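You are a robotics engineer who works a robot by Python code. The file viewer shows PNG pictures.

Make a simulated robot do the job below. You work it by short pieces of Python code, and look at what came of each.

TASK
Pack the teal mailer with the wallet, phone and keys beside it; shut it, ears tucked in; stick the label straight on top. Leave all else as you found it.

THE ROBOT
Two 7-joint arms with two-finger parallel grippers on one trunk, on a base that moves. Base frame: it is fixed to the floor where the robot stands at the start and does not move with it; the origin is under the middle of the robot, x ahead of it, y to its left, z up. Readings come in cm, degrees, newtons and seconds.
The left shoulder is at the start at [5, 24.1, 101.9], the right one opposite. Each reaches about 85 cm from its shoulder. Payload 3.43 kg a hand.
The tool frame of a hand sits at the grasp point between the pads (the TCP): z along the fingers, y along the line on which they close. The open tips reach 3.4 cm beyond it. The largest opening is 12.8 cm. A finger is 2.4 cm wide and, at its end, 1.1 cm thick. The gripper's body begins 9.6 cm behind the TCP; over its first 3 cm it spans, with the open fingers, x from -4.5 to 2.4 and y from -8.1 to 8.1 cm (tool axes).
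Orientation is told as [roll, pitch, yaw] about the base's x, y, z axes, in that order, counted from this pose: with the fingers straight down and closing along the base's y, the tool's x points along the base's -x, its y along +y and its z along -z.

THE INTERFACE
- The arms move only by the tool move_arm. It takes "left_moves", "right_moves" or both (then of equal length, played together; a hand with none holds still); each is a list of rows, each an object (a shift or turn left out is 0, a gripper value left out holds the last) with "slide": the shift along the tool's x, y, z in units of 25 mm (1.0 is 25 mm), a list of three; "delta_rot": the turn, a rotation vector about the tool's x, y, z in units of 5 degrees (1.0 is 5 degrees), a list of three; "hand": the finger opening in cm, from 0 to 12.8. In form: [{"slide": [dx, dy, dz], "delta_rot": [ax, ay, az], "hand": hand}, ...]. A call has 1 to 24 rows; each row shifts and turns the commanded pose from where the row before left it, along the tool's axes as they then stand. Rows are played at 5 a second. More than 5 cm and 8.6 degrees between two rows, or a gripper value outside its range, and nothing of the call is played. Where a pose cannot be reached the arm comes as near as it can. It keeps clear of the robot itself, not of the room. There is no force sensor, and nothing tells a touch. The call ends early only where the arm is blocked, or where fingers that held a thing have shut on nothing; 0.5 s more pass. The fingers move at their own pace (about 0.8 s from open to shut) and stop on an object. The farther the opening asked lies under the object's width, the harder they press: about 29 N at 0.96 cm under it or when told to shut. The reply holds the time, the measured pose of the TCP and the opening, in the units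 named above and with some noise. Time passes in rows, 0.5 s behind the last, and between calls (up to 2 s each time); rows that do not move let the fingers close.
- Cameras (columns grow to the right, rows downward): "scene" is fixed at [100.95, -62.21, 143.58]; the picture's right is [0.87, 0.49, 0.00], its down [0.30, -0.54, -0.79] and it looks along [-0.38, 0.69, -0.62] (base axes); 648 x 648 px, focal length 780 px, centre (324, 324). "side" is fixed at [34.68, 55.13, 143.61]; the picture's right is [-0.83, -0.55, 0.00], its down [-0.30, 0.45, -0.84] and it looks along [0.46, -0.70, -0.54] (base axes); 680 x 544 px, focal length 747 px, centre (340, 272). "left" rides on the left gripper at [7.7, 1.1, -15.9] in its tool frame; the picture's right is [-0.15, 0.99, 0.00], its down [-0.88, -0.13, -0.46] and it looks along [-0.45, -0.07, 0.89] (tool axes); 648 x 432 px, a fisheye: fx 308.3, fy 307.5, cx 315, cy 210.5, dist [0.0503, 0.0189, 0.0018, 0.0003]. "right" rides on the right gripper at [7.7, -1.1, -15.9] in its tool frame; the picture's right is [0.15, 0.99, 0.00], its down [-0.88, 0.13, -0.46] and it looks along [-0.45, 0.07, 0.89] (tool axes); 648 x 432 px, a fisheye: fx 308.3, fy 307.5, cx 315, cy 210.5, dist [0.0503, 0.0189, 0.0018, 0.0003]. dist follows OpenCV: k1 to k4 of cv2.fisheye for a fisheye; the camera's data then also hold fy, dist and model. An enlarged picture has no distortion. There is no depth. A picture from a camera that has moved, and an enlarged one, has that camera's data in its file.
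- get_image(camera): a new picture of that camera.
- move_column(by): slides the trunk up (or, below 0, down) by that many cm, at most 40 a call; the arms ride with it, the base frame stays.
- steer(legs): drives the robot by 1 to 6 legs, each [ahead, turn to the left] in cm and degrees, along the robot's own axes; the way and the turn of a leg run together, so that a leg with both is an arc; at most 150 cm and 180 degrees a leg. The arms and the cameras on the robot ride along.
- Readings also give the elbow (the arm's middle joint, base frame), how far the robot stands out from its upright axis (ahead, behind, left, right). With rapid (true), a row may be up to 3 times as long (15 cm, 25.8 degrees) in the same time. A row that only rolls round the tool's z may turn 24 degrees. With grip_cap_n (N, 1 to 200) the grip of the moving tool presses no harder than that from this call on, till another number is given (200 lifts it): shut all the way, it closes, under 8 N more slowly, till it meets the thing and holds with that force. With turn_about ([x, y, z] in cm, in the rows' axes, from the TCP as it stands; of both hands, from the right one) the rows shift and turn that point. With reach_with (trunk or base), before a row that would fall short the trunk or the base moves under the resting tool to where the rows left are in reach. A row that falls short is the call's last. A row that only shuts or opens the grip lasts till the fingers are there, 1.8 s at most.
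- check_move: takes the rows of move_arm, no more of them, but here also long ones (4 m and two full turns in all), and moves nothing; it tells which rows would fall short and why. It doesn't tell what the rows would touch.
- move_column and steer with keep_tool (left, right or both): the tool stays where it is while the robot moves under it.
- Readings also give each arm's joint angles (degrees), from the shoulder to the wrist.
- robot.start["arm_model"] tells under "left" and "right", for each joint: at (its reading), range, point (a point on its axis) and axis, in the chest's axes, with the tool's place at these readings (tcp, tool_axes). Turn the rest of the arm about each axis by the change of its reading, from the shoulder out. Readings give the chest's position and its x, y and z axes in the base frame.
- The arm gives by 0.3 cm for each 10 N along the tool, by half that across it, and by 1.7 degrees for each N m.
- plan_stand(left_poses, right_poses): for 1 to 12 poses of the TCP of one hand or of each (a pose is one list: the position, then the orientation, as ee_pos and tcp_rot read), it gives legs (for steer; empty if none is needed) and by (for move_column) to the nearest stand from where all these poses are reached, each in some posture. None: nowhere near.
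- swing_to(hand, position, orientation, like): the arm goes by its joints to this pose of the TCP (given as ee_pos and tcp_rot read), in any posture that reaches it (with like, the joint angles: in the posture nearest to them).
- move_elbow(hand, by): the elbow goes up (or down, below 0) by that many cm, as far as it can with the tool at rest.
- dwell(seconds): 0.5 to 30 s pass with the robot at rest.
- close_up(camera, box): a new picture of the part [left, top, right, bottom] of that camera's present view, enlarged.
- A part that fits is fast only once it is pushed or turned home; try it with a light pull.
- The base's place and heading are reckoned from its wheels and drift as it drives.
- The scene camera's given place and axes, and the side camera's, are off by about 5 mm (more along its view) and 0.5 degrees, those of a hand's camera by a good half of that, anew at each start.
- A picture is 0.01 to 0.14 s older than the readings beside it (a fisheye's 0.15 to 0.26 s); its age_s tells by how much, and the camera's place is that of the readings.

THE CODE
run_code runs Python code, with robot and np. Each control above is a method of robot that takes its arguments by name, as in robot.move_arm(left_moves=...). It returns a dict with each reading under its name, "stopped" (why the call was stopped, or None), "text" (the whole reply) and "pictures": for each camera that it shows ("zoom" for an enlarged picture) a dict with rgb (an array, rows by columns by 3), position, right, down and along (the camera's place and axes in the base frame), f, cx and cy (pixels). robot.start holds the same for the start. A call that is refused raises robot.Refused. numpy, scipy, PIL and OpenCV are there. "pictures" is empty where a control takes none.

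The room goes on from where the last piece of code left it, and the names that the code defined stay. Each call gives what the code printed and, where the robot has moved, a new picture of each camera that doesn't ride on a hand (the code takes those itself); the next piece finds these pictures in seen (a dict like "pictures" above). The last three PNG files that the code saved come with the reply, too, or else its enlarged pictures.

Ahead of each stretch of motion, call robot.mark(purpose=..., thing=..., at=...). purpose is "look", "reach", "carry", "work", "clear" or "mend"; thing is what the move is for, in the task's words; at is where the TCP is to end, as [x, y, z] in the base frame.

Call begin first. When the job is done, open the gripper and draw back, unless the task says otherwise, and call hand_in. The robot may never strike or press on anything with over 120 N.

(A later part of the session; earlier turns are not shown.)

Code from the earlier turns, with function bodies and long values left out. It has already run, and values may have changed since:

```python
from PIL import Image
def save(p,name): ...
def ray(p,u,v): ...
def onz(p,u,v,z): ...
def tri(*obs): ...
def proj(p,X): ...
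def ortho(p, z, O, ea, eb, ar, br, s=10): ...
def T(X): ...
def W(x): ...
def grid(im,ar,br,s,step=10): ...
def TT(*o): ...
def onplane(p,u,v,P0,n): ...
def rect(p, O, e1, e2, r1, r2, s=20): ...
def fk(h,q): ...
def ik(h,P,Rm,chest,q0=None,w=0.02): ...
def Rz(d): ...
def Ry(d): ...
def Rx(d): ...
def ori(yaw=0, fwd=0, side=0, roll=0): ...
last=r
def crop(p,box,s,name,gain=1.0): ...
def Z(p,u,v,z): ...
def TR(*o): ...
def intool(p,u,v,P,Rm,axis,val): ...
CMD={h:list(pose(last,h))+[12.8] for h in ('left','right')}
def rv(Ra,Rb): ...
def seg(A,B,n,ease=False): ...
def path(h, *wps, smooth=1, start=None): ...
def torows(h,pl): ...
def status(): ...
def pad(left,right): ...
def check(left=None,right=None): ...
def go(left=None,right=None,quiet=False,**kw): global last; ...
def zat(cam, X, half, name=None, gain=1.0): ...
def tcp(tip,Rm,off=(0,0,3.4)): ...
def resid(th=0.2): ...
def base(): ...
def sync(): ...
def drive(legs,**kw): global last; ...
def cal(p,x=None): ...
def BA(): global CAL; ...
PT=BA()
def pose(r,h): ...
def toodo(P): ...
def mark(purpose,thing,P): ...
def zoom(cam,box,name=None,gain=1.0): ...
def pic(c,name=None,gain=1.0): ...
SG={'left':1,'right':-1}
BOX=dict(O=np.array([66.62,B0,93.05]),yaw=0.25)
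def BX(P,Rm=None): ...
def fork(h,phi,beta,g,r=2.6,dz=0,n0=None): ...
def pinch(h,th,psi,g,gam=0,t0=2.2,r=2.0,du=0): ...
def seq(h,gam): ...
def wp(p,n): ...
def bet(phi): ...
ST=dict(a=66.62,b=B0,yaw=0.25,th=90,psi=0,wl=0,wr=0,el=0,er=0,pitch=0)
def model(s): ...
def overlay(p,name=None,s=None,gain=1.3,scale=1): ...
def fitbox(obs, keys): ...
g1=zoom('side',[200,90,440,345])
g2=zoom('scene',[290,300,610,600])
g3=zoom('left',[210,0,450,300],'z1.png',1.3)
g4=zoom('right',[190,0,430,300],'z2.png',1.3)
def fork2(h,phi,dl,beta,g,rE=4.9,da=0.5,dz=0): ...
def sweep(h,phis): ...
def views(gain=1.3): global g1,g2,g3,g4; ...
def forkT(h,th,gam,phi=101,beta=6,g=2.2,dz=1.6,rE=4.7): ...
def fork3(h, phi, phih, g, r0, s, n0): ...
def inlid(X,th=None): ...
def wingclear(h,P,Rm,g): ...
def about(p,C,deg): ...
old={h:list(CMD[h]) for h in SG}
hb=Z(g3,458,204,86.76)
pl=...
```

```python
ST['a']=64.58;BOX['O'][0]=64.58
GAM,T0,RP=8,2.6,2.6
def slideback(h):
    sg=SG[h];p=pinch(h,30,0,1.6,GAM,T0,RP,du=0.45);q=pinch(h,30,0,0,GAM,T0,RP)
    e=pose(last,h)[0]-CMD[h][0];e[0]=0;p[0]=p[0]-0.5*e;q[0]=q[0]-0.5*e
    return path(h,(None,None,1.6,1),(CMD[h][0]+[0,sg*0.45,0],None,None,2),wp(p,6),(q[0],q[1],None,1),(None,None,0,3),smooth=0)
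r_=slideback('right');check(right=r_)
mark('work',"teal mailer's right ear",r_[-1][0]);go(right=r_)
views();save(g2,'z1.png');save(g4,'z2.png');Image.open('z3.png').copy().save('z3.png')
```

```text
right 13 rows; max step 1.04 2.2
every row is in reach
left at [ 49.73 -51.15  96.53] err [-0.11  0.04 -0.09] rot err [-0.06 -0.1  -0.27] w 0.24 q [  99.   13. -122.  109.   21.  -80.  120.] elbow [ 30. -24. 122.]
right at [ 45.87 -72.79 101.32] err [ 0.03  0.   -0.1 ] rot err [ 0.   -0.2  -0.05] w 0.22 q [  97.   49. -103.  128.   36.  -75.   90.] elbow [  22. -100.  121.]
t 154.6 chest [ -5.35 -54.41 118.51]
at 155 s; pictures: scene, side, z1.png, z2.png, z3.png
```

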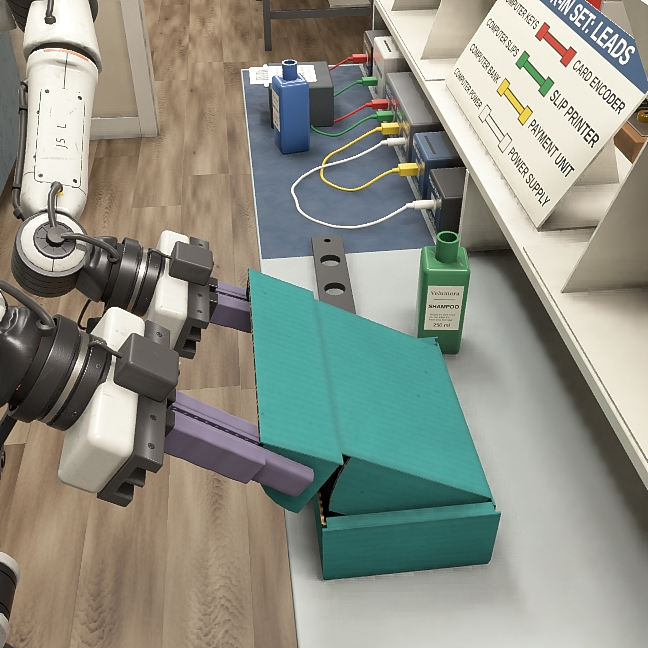

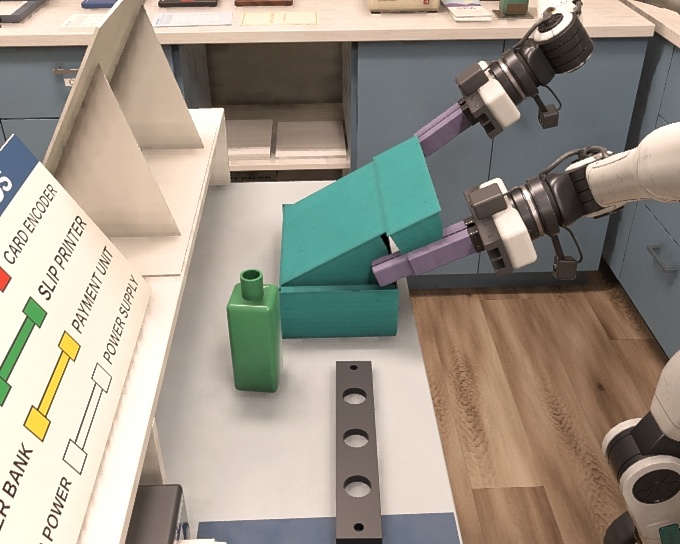

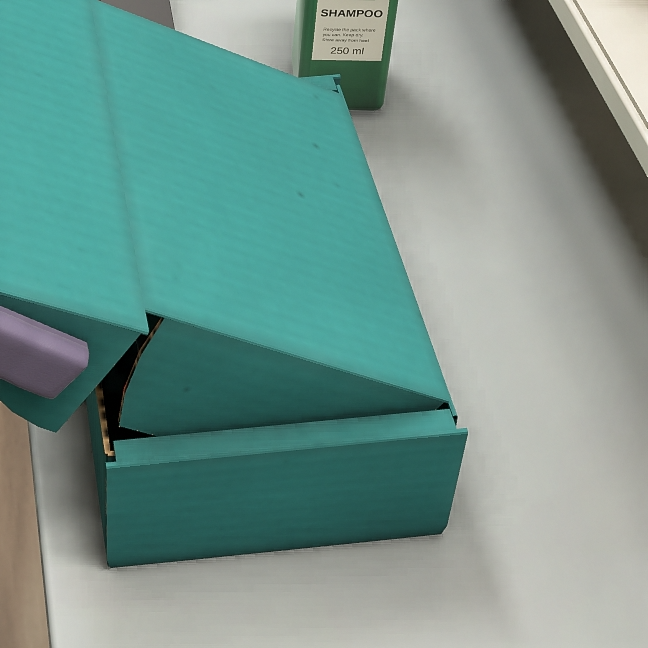

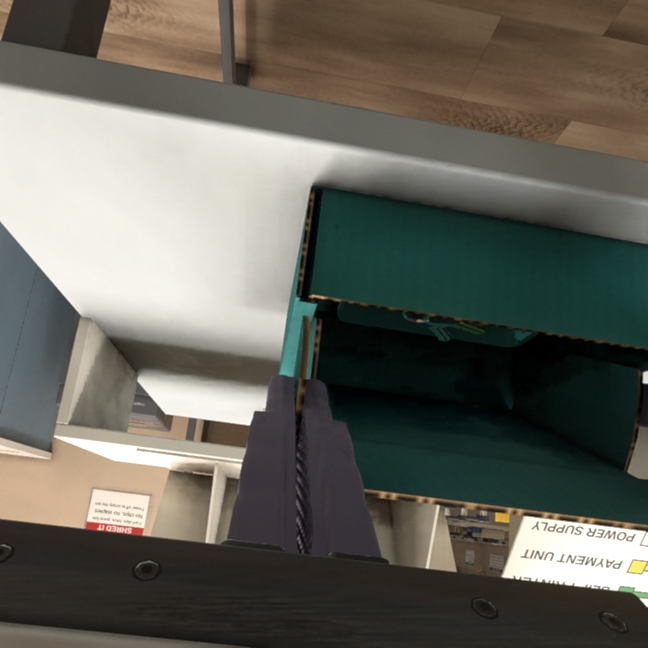

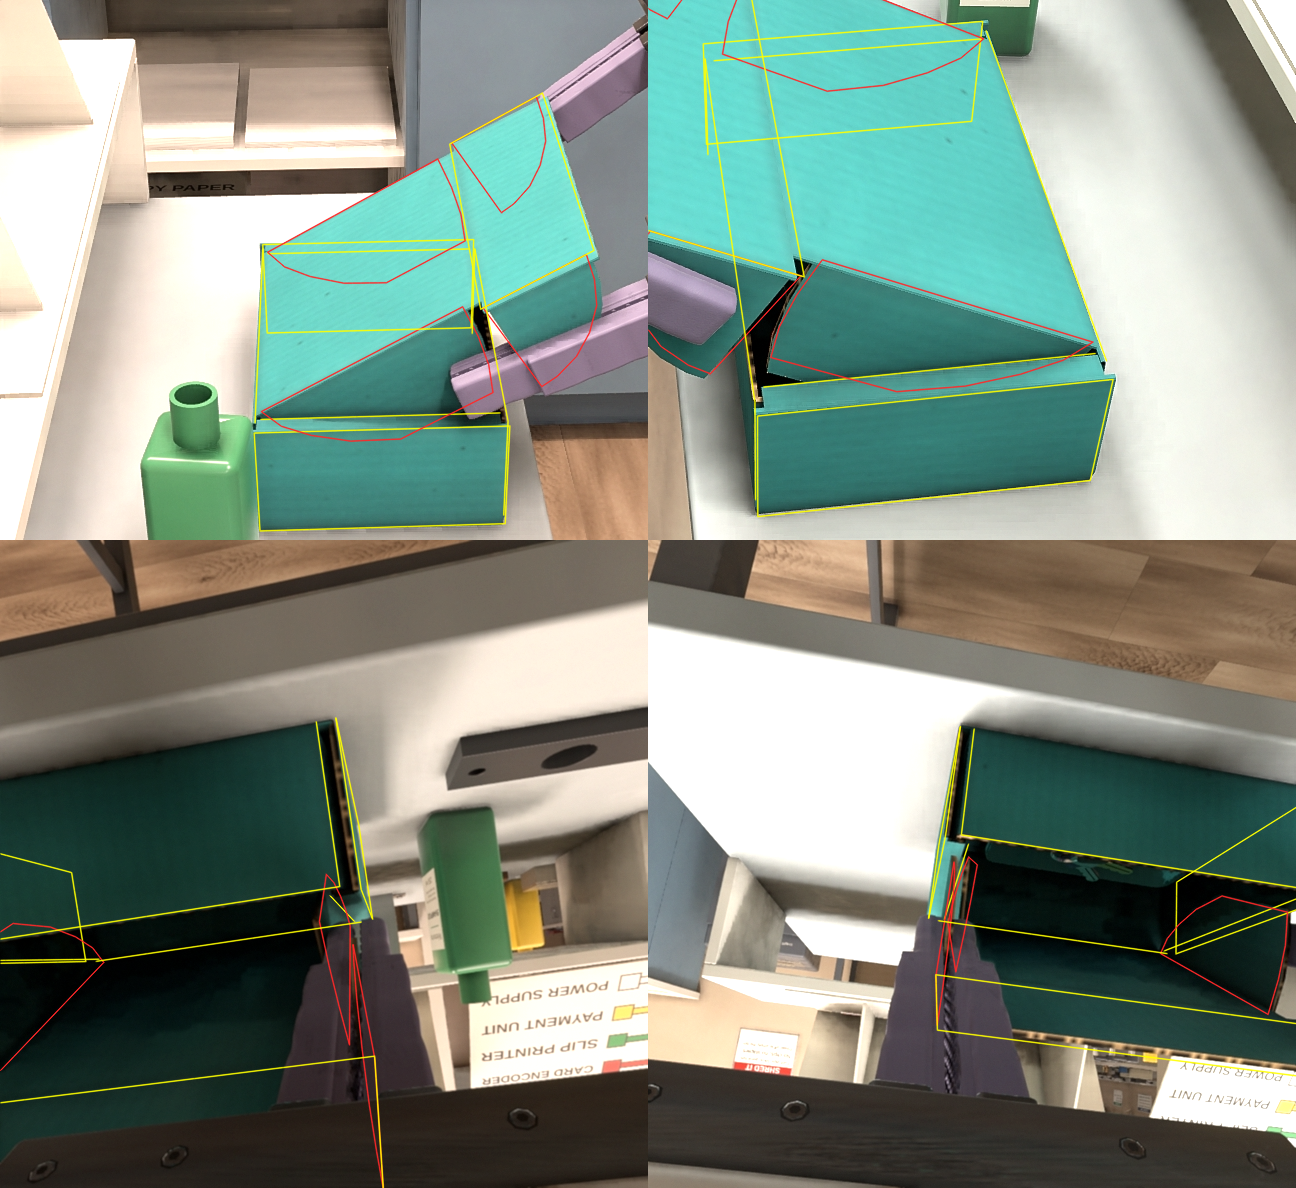

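```python
l=slideback('left');check(l)
mark('work',"teal mailer's left ear",l[-1][0]);go(l)
if last['left_gripper_width']>0.12:
    pl={h:[about(CMD[h],BOX['O'],d) for d in (2,5,9,13,17,20,22,24)] for h in SG}
    mark('work',"teal mailer's lid",pl['right'][-1][0]);go(pl['left'],pl['right']);ST.update(th=6,wl=88,wr=88)
def slots(gain=2.2):
    global sl,sr,g1,g2
    M=model(ST);sl=zat('left',M['earl'][1]+[0,0,1.2],3.2);sr=zat('right',M['earr'][1]+[0,0,1.2],3.2)
    Image.fromarray((255*(np.hstack([sl['rgb'],sr['rgb']])/255.)**0.55).astype(np.uint8)).save('z1.png')
    g1=zoom('side',[265,185,465,345]);g2=zoom('scene',[230,330,520,620])
    Image.fromarray(np.clip(1.3*np.hstack([g1['rgb'][:540],g2['rgb'][54:594]]),0,255).astype(np.uint8)).save('z2.png')
    Image.fromarray(np.hstack([overlay(g1)[:540],overlay(g2)[54:594]])).save('z3.png')
slots()
```

```text
left 13 rows; max step 1.06 2.22
every row is in reach
left at [ 45.69 -51.03 101.45] err [-0.06  0.13 -0.04] rot err [0.25 0.   0.17] w 0.22 q [ 107.   18. -113.  115.   45.  -79.  109.] elbow [ 28. -22. 127.]
right at [ 45.67 -72.76 101.28] err [-0.17  0.03 -0.14] rot err [ 0.06 -0.2   0.23] w 0.22 q [  96.   50. -103.  128.   35.  -75.   90.] elbow [  22. -100.  121.]
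t 160.1 chest [ -5.47 -54.35 118.63]
left at [ 44.06 -50.94  93.07] err [ 0.12  0.24 -0.04] rot err [ 0.24 -0.    0.22] w 0.22 q [  91.    6. -132.  113.    7.  -99.  132.] elbow [ 31. -28. 118.]
right at [ 44.03 -72.69  93.16] err [-0.03  0.11  0.11] rot err [ 0.07 -0.2   0.25] w 0.22 q [  74.   46. -117.  126.  -21.  -85.  112.] elbow [ 22. -99. 111.]
t 162.0 chest [ -5.45 -54.24 118.55]
at 162 s; pictures: scene, side, z1.png, z2.png, z3.png
```

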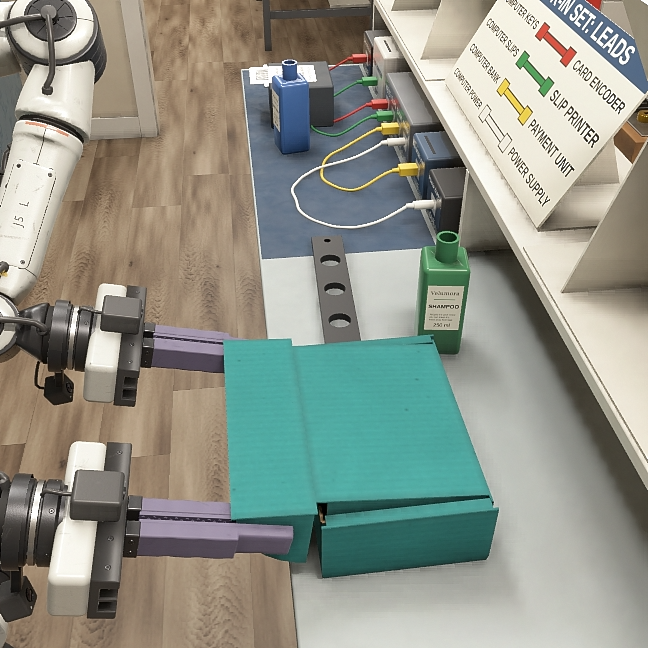

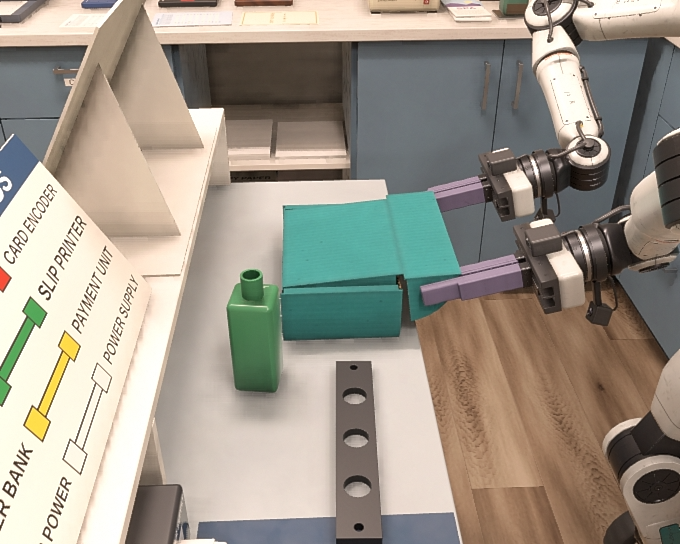

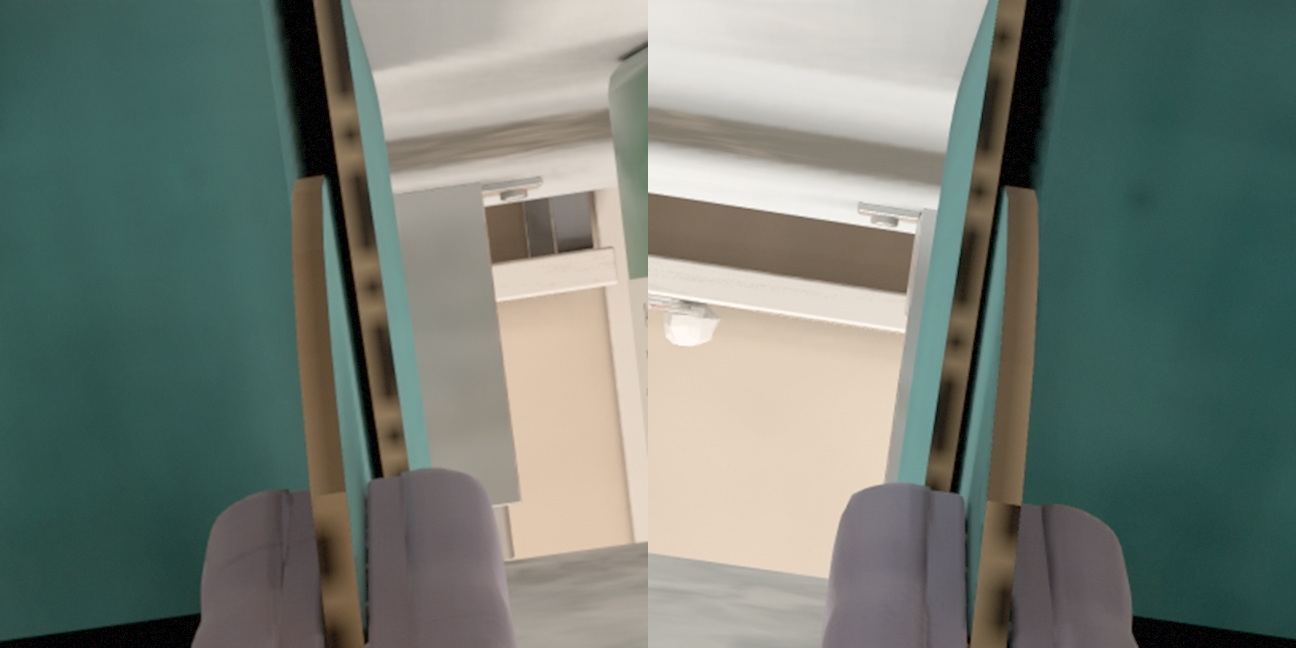

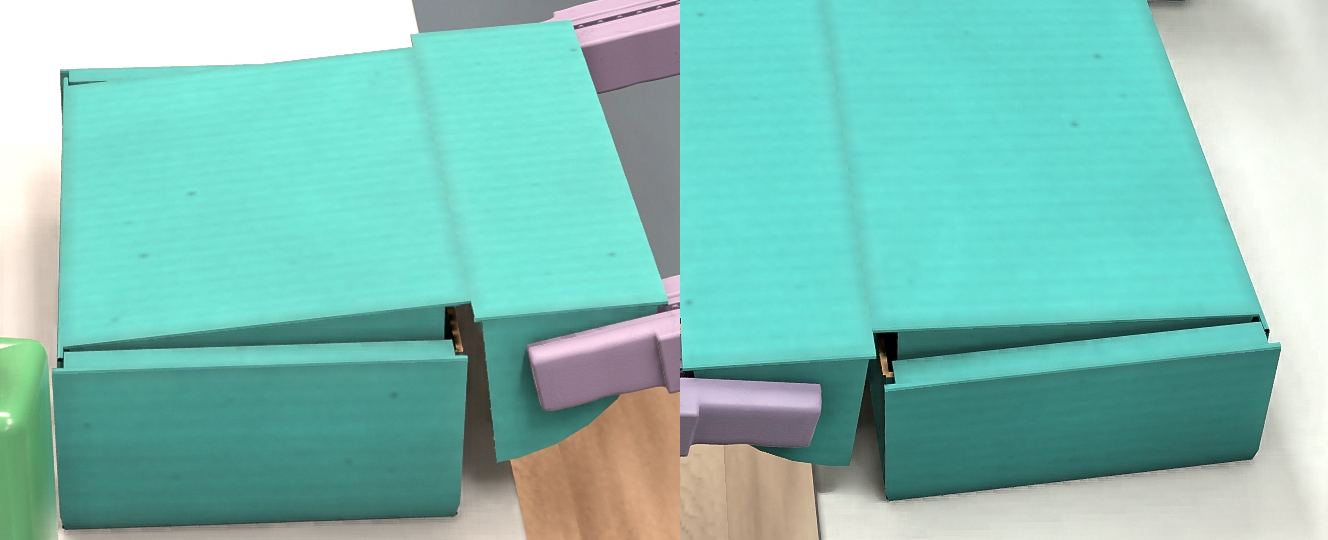

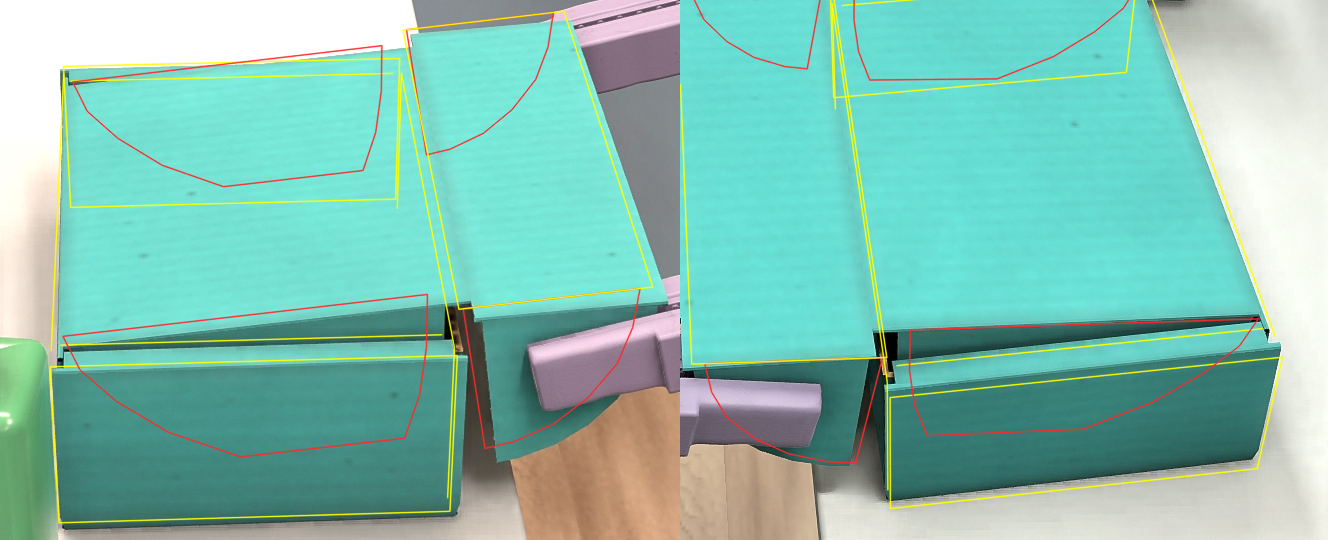

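```python
fitbox([(g1,467,357,'sidel',0),(g1,459,514,'sidel',3),(g1,53,370,'sidel',1),(g1,61,70,'sider',1),(g2,205,443,'sider',0),(g2,207,553,'sider',3),(g2,600,399,'sider',1),(g1,474,320,'flap',0),(g1,667,303,'flap',1),(g1,571,22,'flap',2),(g1,411,36,'flap',3),(g2,195,412,'flap',3),(g1,497,461,'earl',1),(g2,169,519,'earr',1)],['a','b','yaw','th','psi'])
M=model(ST);Fp=(M['flap'][0]+M['flap'][3])/2-[0.1,0,0];print('F',Fp)
def flapmove(h,dF,degs):
    n=len(degs);out=[]
    for i,d in enumerate(degs):
        p=about(CMD[h],Fp,d);p[0]=p[0]+np.array(dF)*(i+1)/n;out.append(p)
    return out
dF=np.array([0,0,93.12-Fp[2]])
pl={h:flapmove(h,dF,(2,4.5,7,9)) for h in SG};Fp=Fp+dF
mark('work',"teal mailer's ears",pl['right'][-1][0]);go(pl['left'],pl['right'])
ST.update(psi=ST['psi']+9-ST['th']+0.3,th=0.3);slots()
```

```text
{'a': 64.31, 'b': -61.47, 'yaw': 0.8, 'th': 4.47, 'psi': -1.27, 'wl': 88, 'wr': 88, 'el': 90, 'er': 90, 'pitch': 0} res [0.1  0.07 0.26 0.24 0.08 0.15 0.24 0.15 0.16 0.11 0.25 0.17 0.07 0.09]
F [ 49.76 -61.67  94.18]
left at [ 44.13 -51.11  91.19] err [-0.04  0.06  0.03] rot err [-0.02  0.2   0.16] w 0.22 q [  80.    7. -132.  106.   -8. -104.  130.] elbow [ 30. -27. 112.]
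right at [ 44.35 -72.84  91.2 ] err [ 0.04 -0.03  0.09] rot err [-0.01  0.1   0.15] w 0.22 q [  68.   42. -121.  118.  -35.  -88.  119.] elbow [ 22. -97. 109.]
t 163.4 chest [ -5.4  -54.14 118.72]
at 163 s; pictures: scene, side, z1.png, z2.png, z3.png
```

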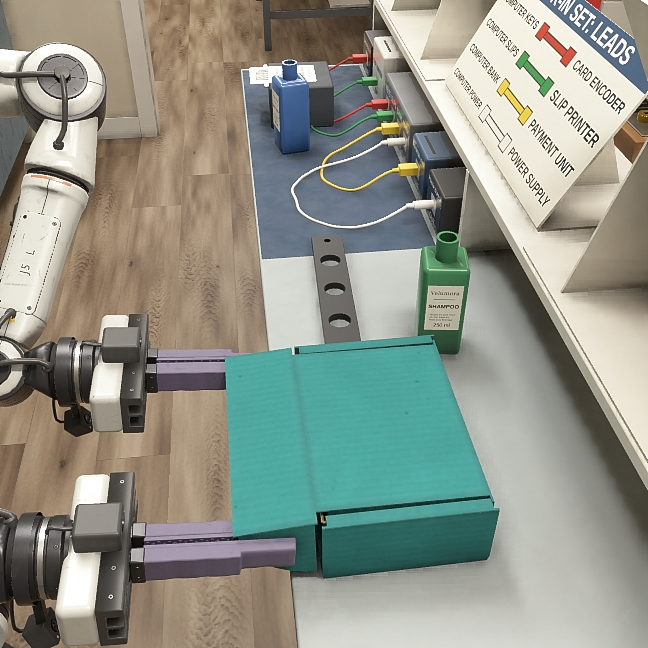

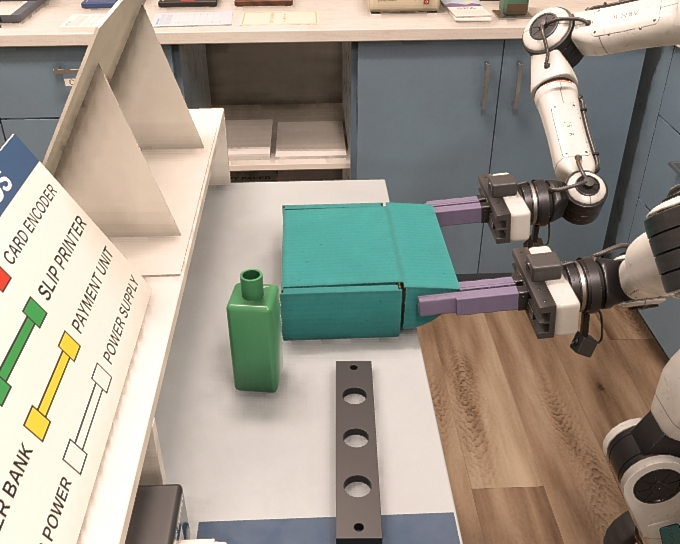

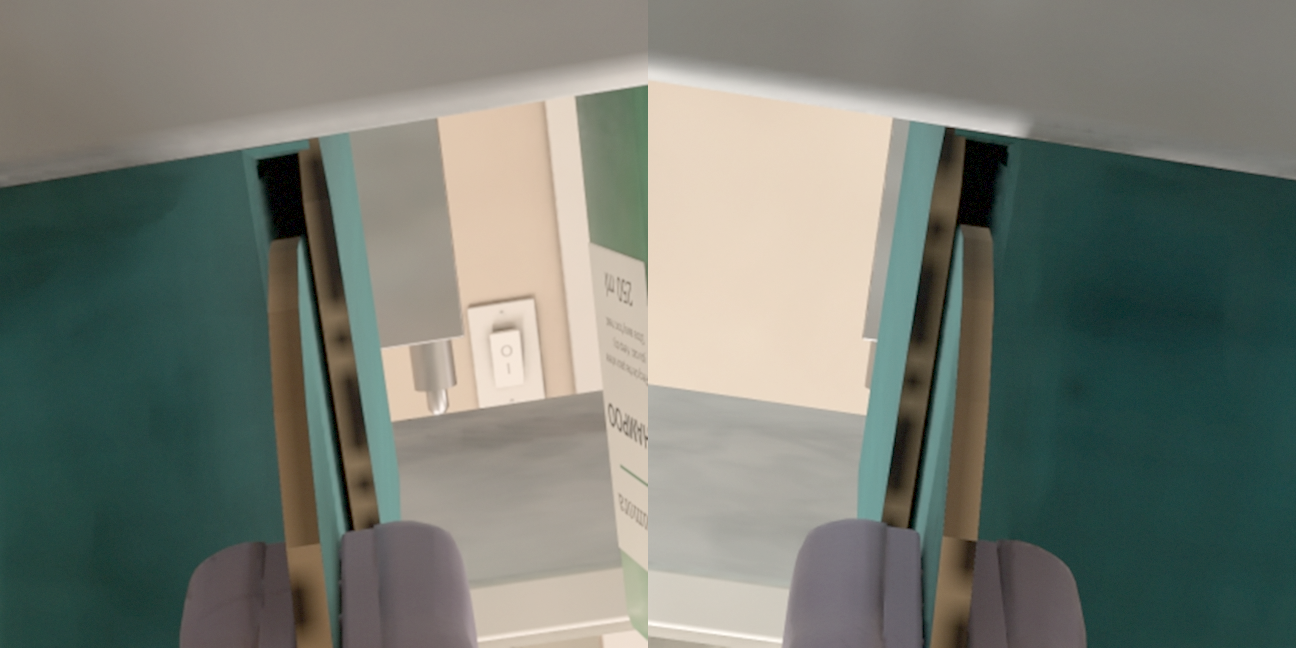

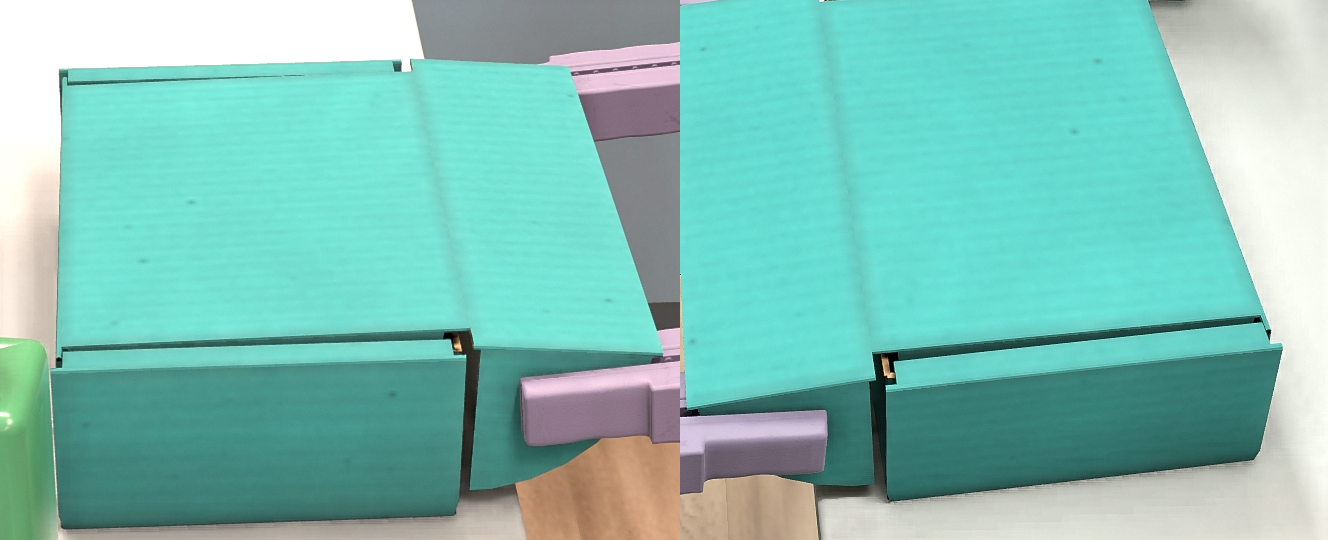

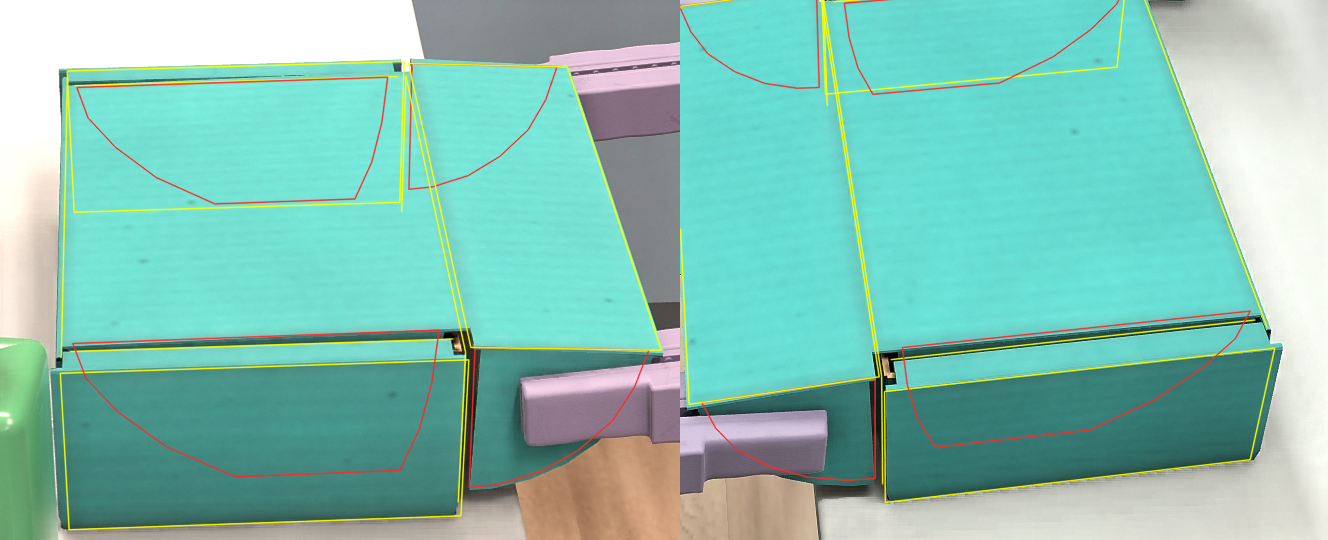

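```python
pl={h:flapmove(h,[0,0,0],(2,4.5,7,10)) for h in SG}
mark('work',"teal mailer's ears",pl['right'][-1][0]);go(pl['left'],pl['right'])
ST['psi']+=10;slots()
```

```text
left at [ 44.67 -50.99  90.08] err [ 0.07  0.18 -0.15] rot err [-0.1   0.3   0.45] w 0.22 q [  72.    6. -132.   97.  -22. -107.  129.] elbow [ 28. -28. 108.]
right at [ 44.81 -72.71  90.18] err [ 0.06  0.09 -0.  ] rot err [-0.14  0.2   0.25] w 0.22 q [  63.   38. -122.  108.  -46.  -93.  124.] elbow [ 22. -96. 106.]
t 164.5 chest [ -5.29 -54.26 118.62]
at 165 s; pictures: scene, side, z1.png, z2.png, z3.png
```

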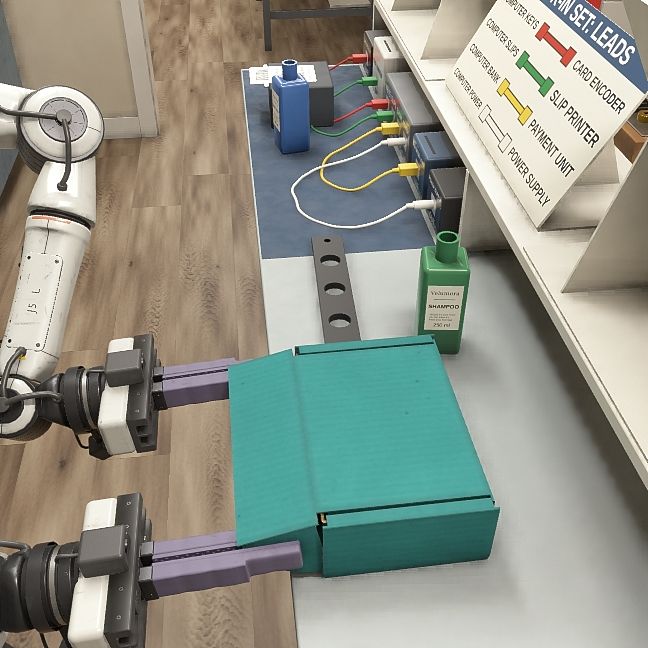

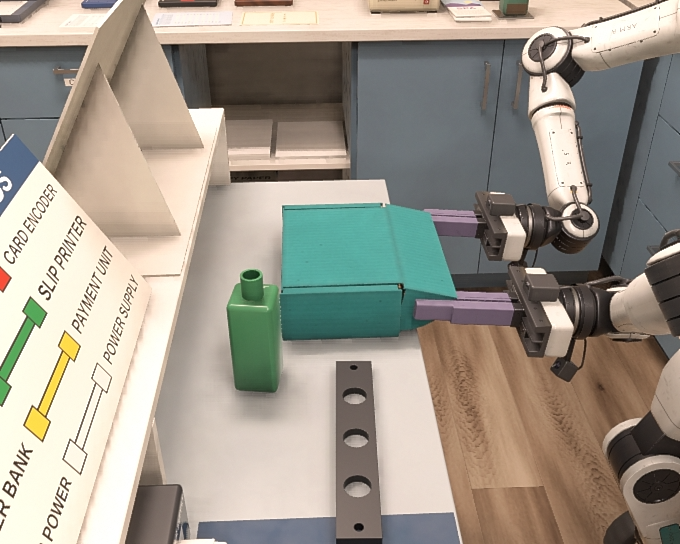

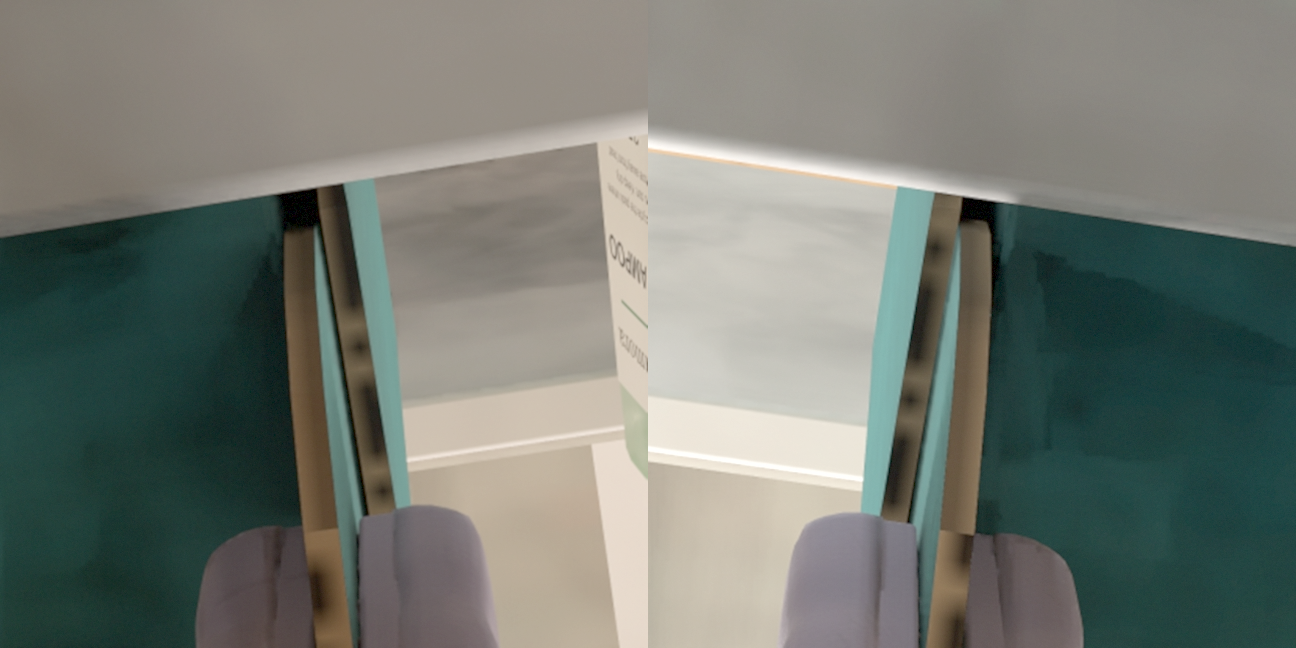

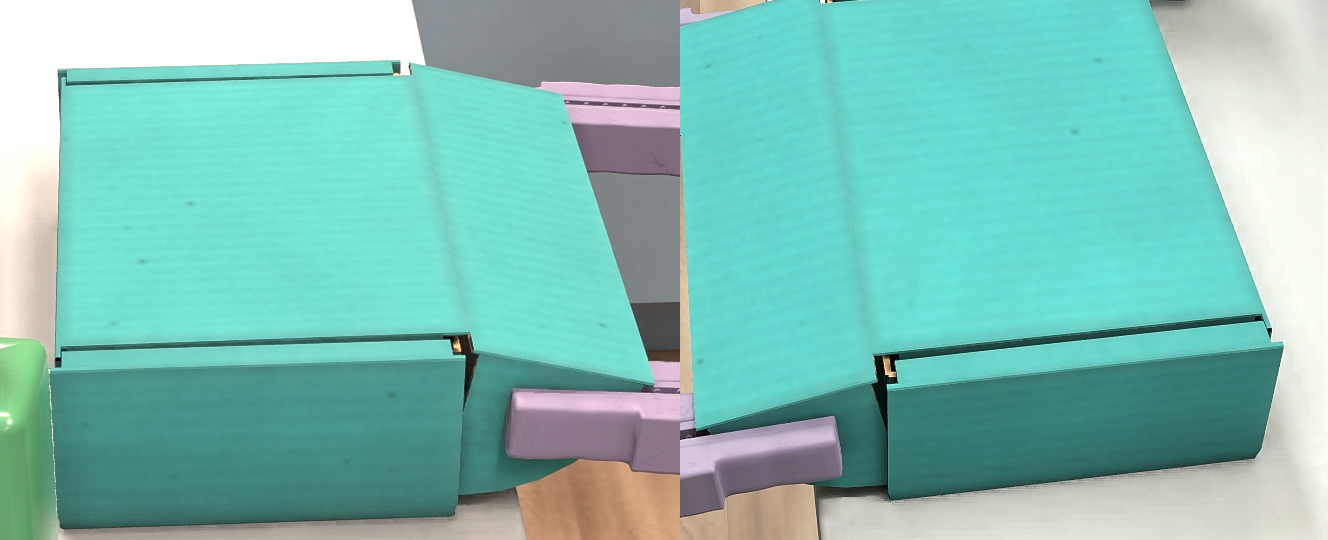

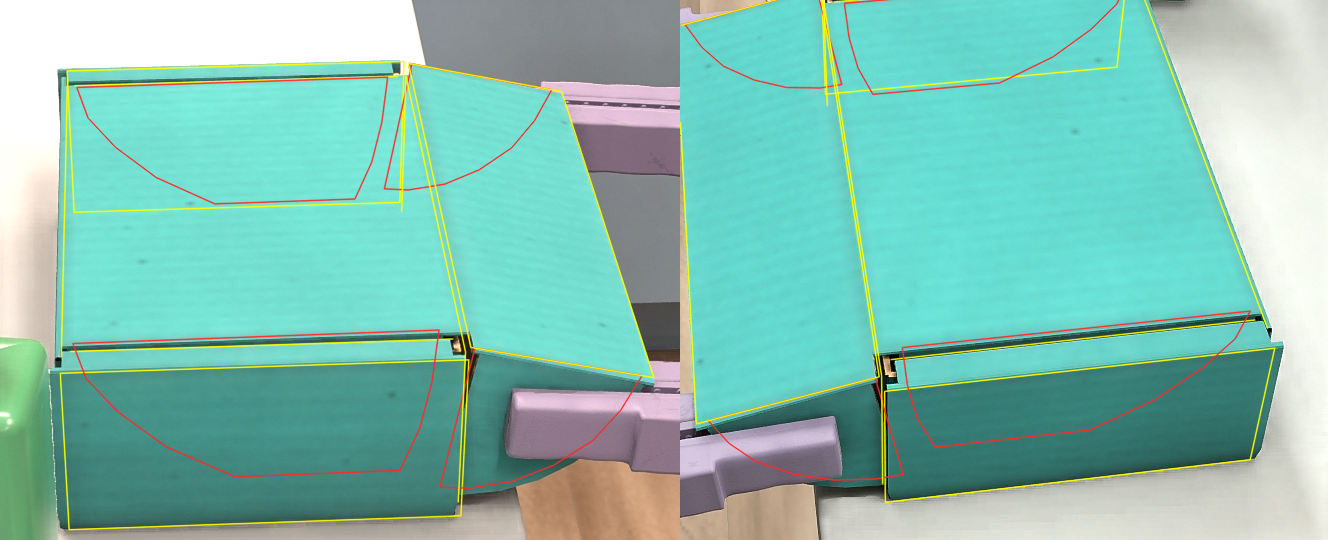

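```python
pl={h:flapmove(h,[0,0,0],(3,7,11,15,18)) for h in SG}
mark('work',"teal mailer's ears",pl['right'][-1][0]);go(pl['left'],pl['right'])
LL=14.78;ST.update(psi=32,a=64.62,th=0.0,b=-61.55)
slots()
```

```text
left at [ 45.78 -50.99  88.68] err [ 0.04  0.18 -0.12] rot err [0.03 0.6  0.46] w 0.22 q [  59.    4. -130.   73.  -42. -108.  132.] elbow [ 25. -29. 101.]
right at [ 45.93 -72.84  88.54] err [ 0.03 -0.04 -0.22] rot err [-0.16  0.5   0.22] w 0.22 q [  52.   30. -118.   85.  -64.  -98.  133.] elbow [ 21. -92. 101.]
t 166.0 chest [ -5.39 -54.19 118.61]
at 166 s; pictures: scene, side, z1.png, z2.png, z3.png
```

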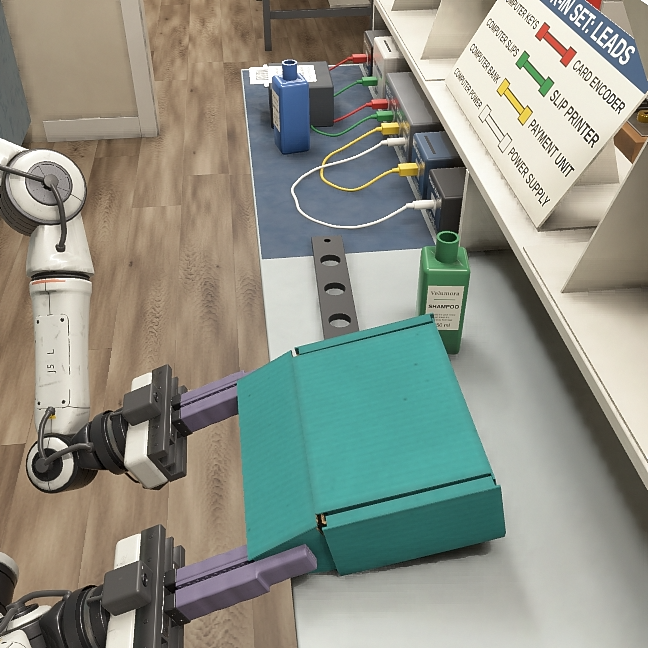

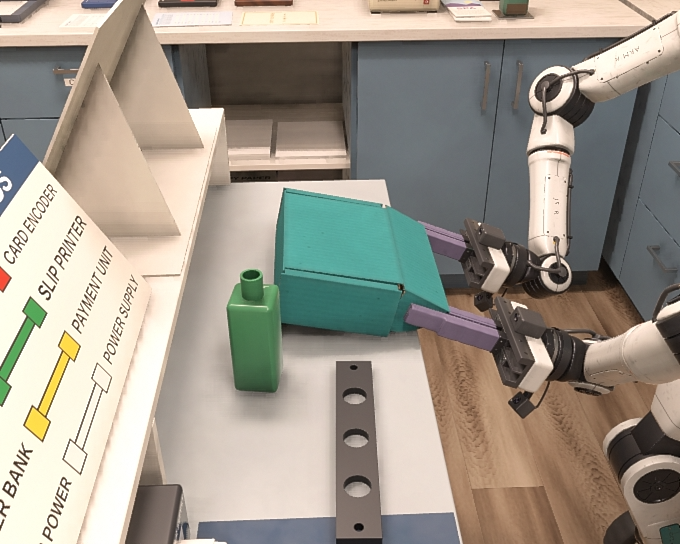

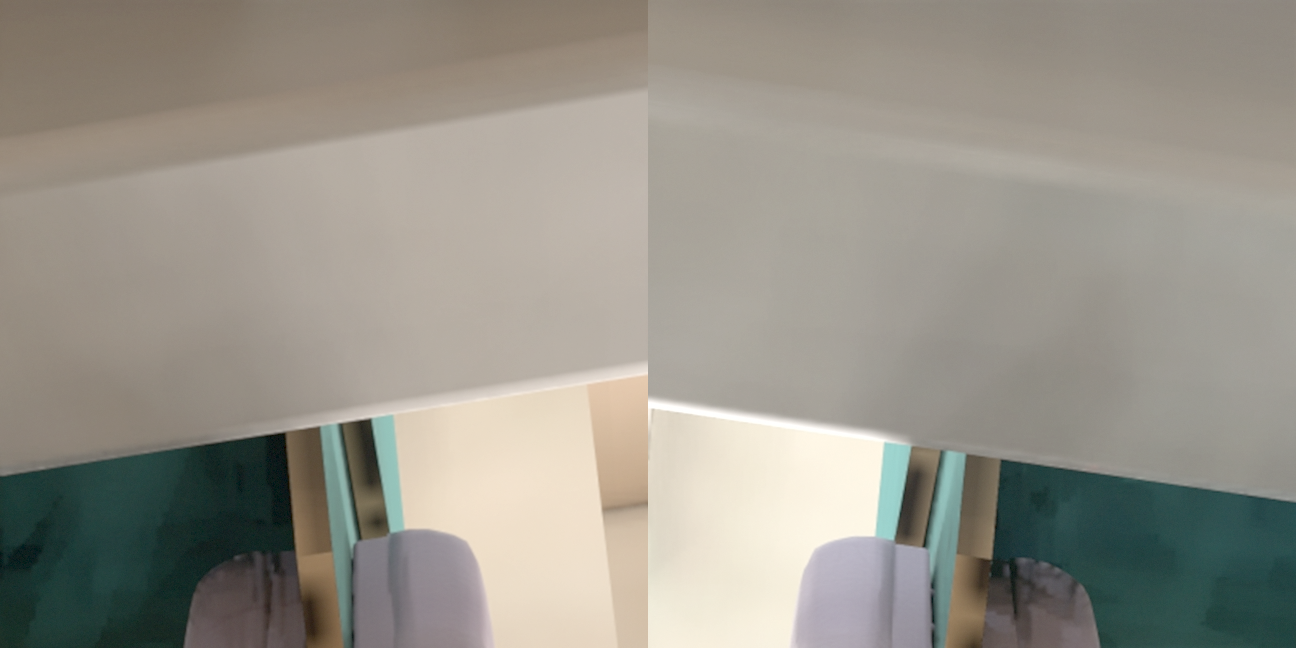

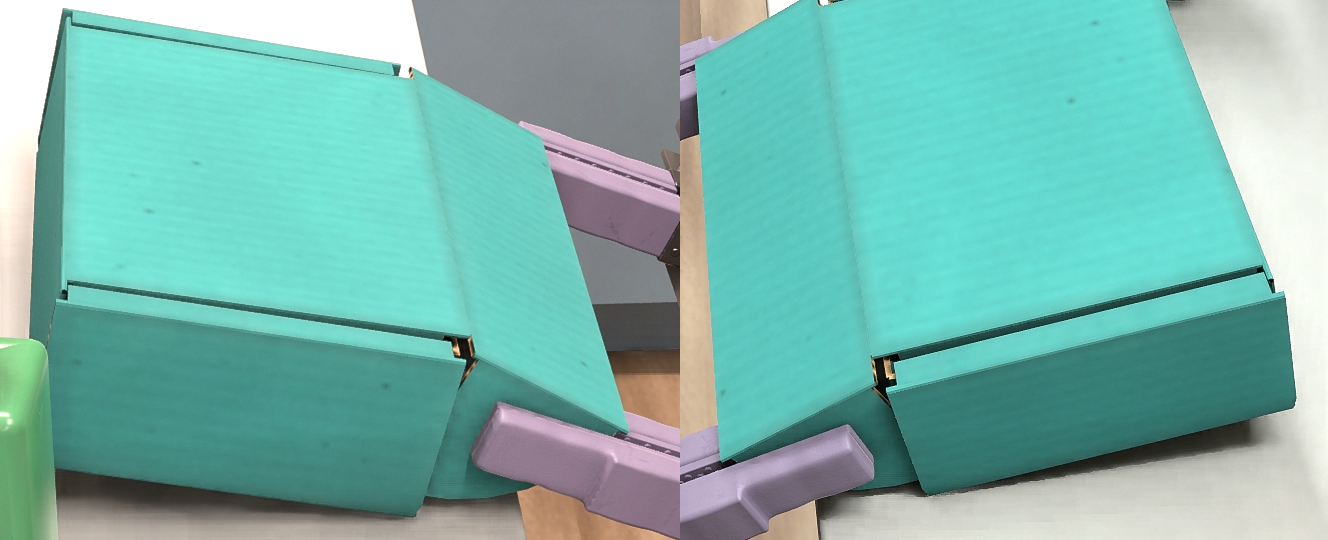

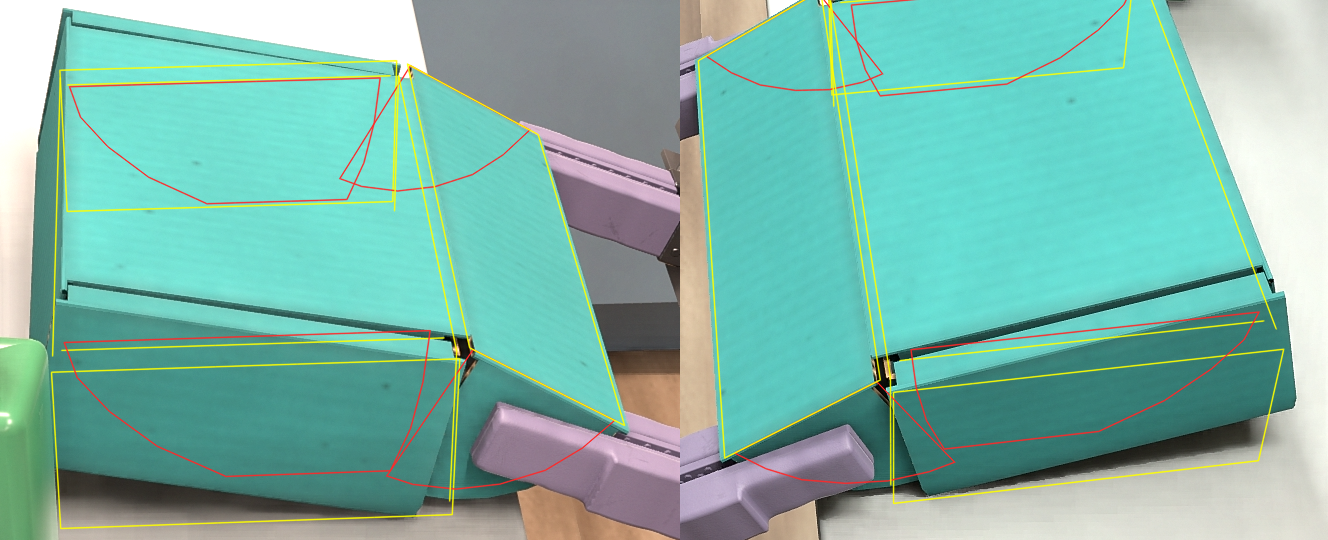

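```python
P,Rm,_=CMD['right'];Rv=ori(0,13.6,0,-90);tipV=np.array([(56.3+45.44)/2,-65.5,(93.15+90.6)/2]);Pv=tcp(tipV,Rv)
R1_=ori(0,92,0,-12);R2_=ori(0,38,0,-68)
r_=path('right',(None,None,1.8,1),(None,None,None,2),(P-5.8*Rm[:,2],Rm,None,3),(tcp([41,-72.5,93.5],R1_),R1_,None,4),(tcp([46.5,-68,100.5],R2_),R2_,11.2,10),(Pv+[0,0,3],Rv,None,4),smooth=1)
l=path('left',(None,None,None,len(r_)),smooth=0)
check(l,r_)
mark('reach',"teal mailer's lid and front flap",Pv)
go(l,r_,grip_cap_n=200)
slots();pic('right','z3.png',1.2)
```

```text
left 24 rows; max step 0.0 0.0
right 24 rows; max step 1.99 8.19
every row is in reach
left at [ 45.79 -51.    88.81] err [0.05 0.17 0.01] rot err [-0.    0.5   0.15] w 0.22 q [  59.    4. -130.   73.  -43. -108.  132.] elbow [ 25. -29. 101.]
right at [ 50.14 -65.74  97.96] err [ 0.07 -0.24 -0.22] rot err [0.2  0.1  0.02] w 11.2 q [ 96.  24. -95.  81.  85. -81. -32.] elbow [ 29. -89. 122.]
t 171.7 chest [ -5.41 -54.19 118.62]
at 172 s; pictures: scene, side, z1.png, z2.png, z3.png
```

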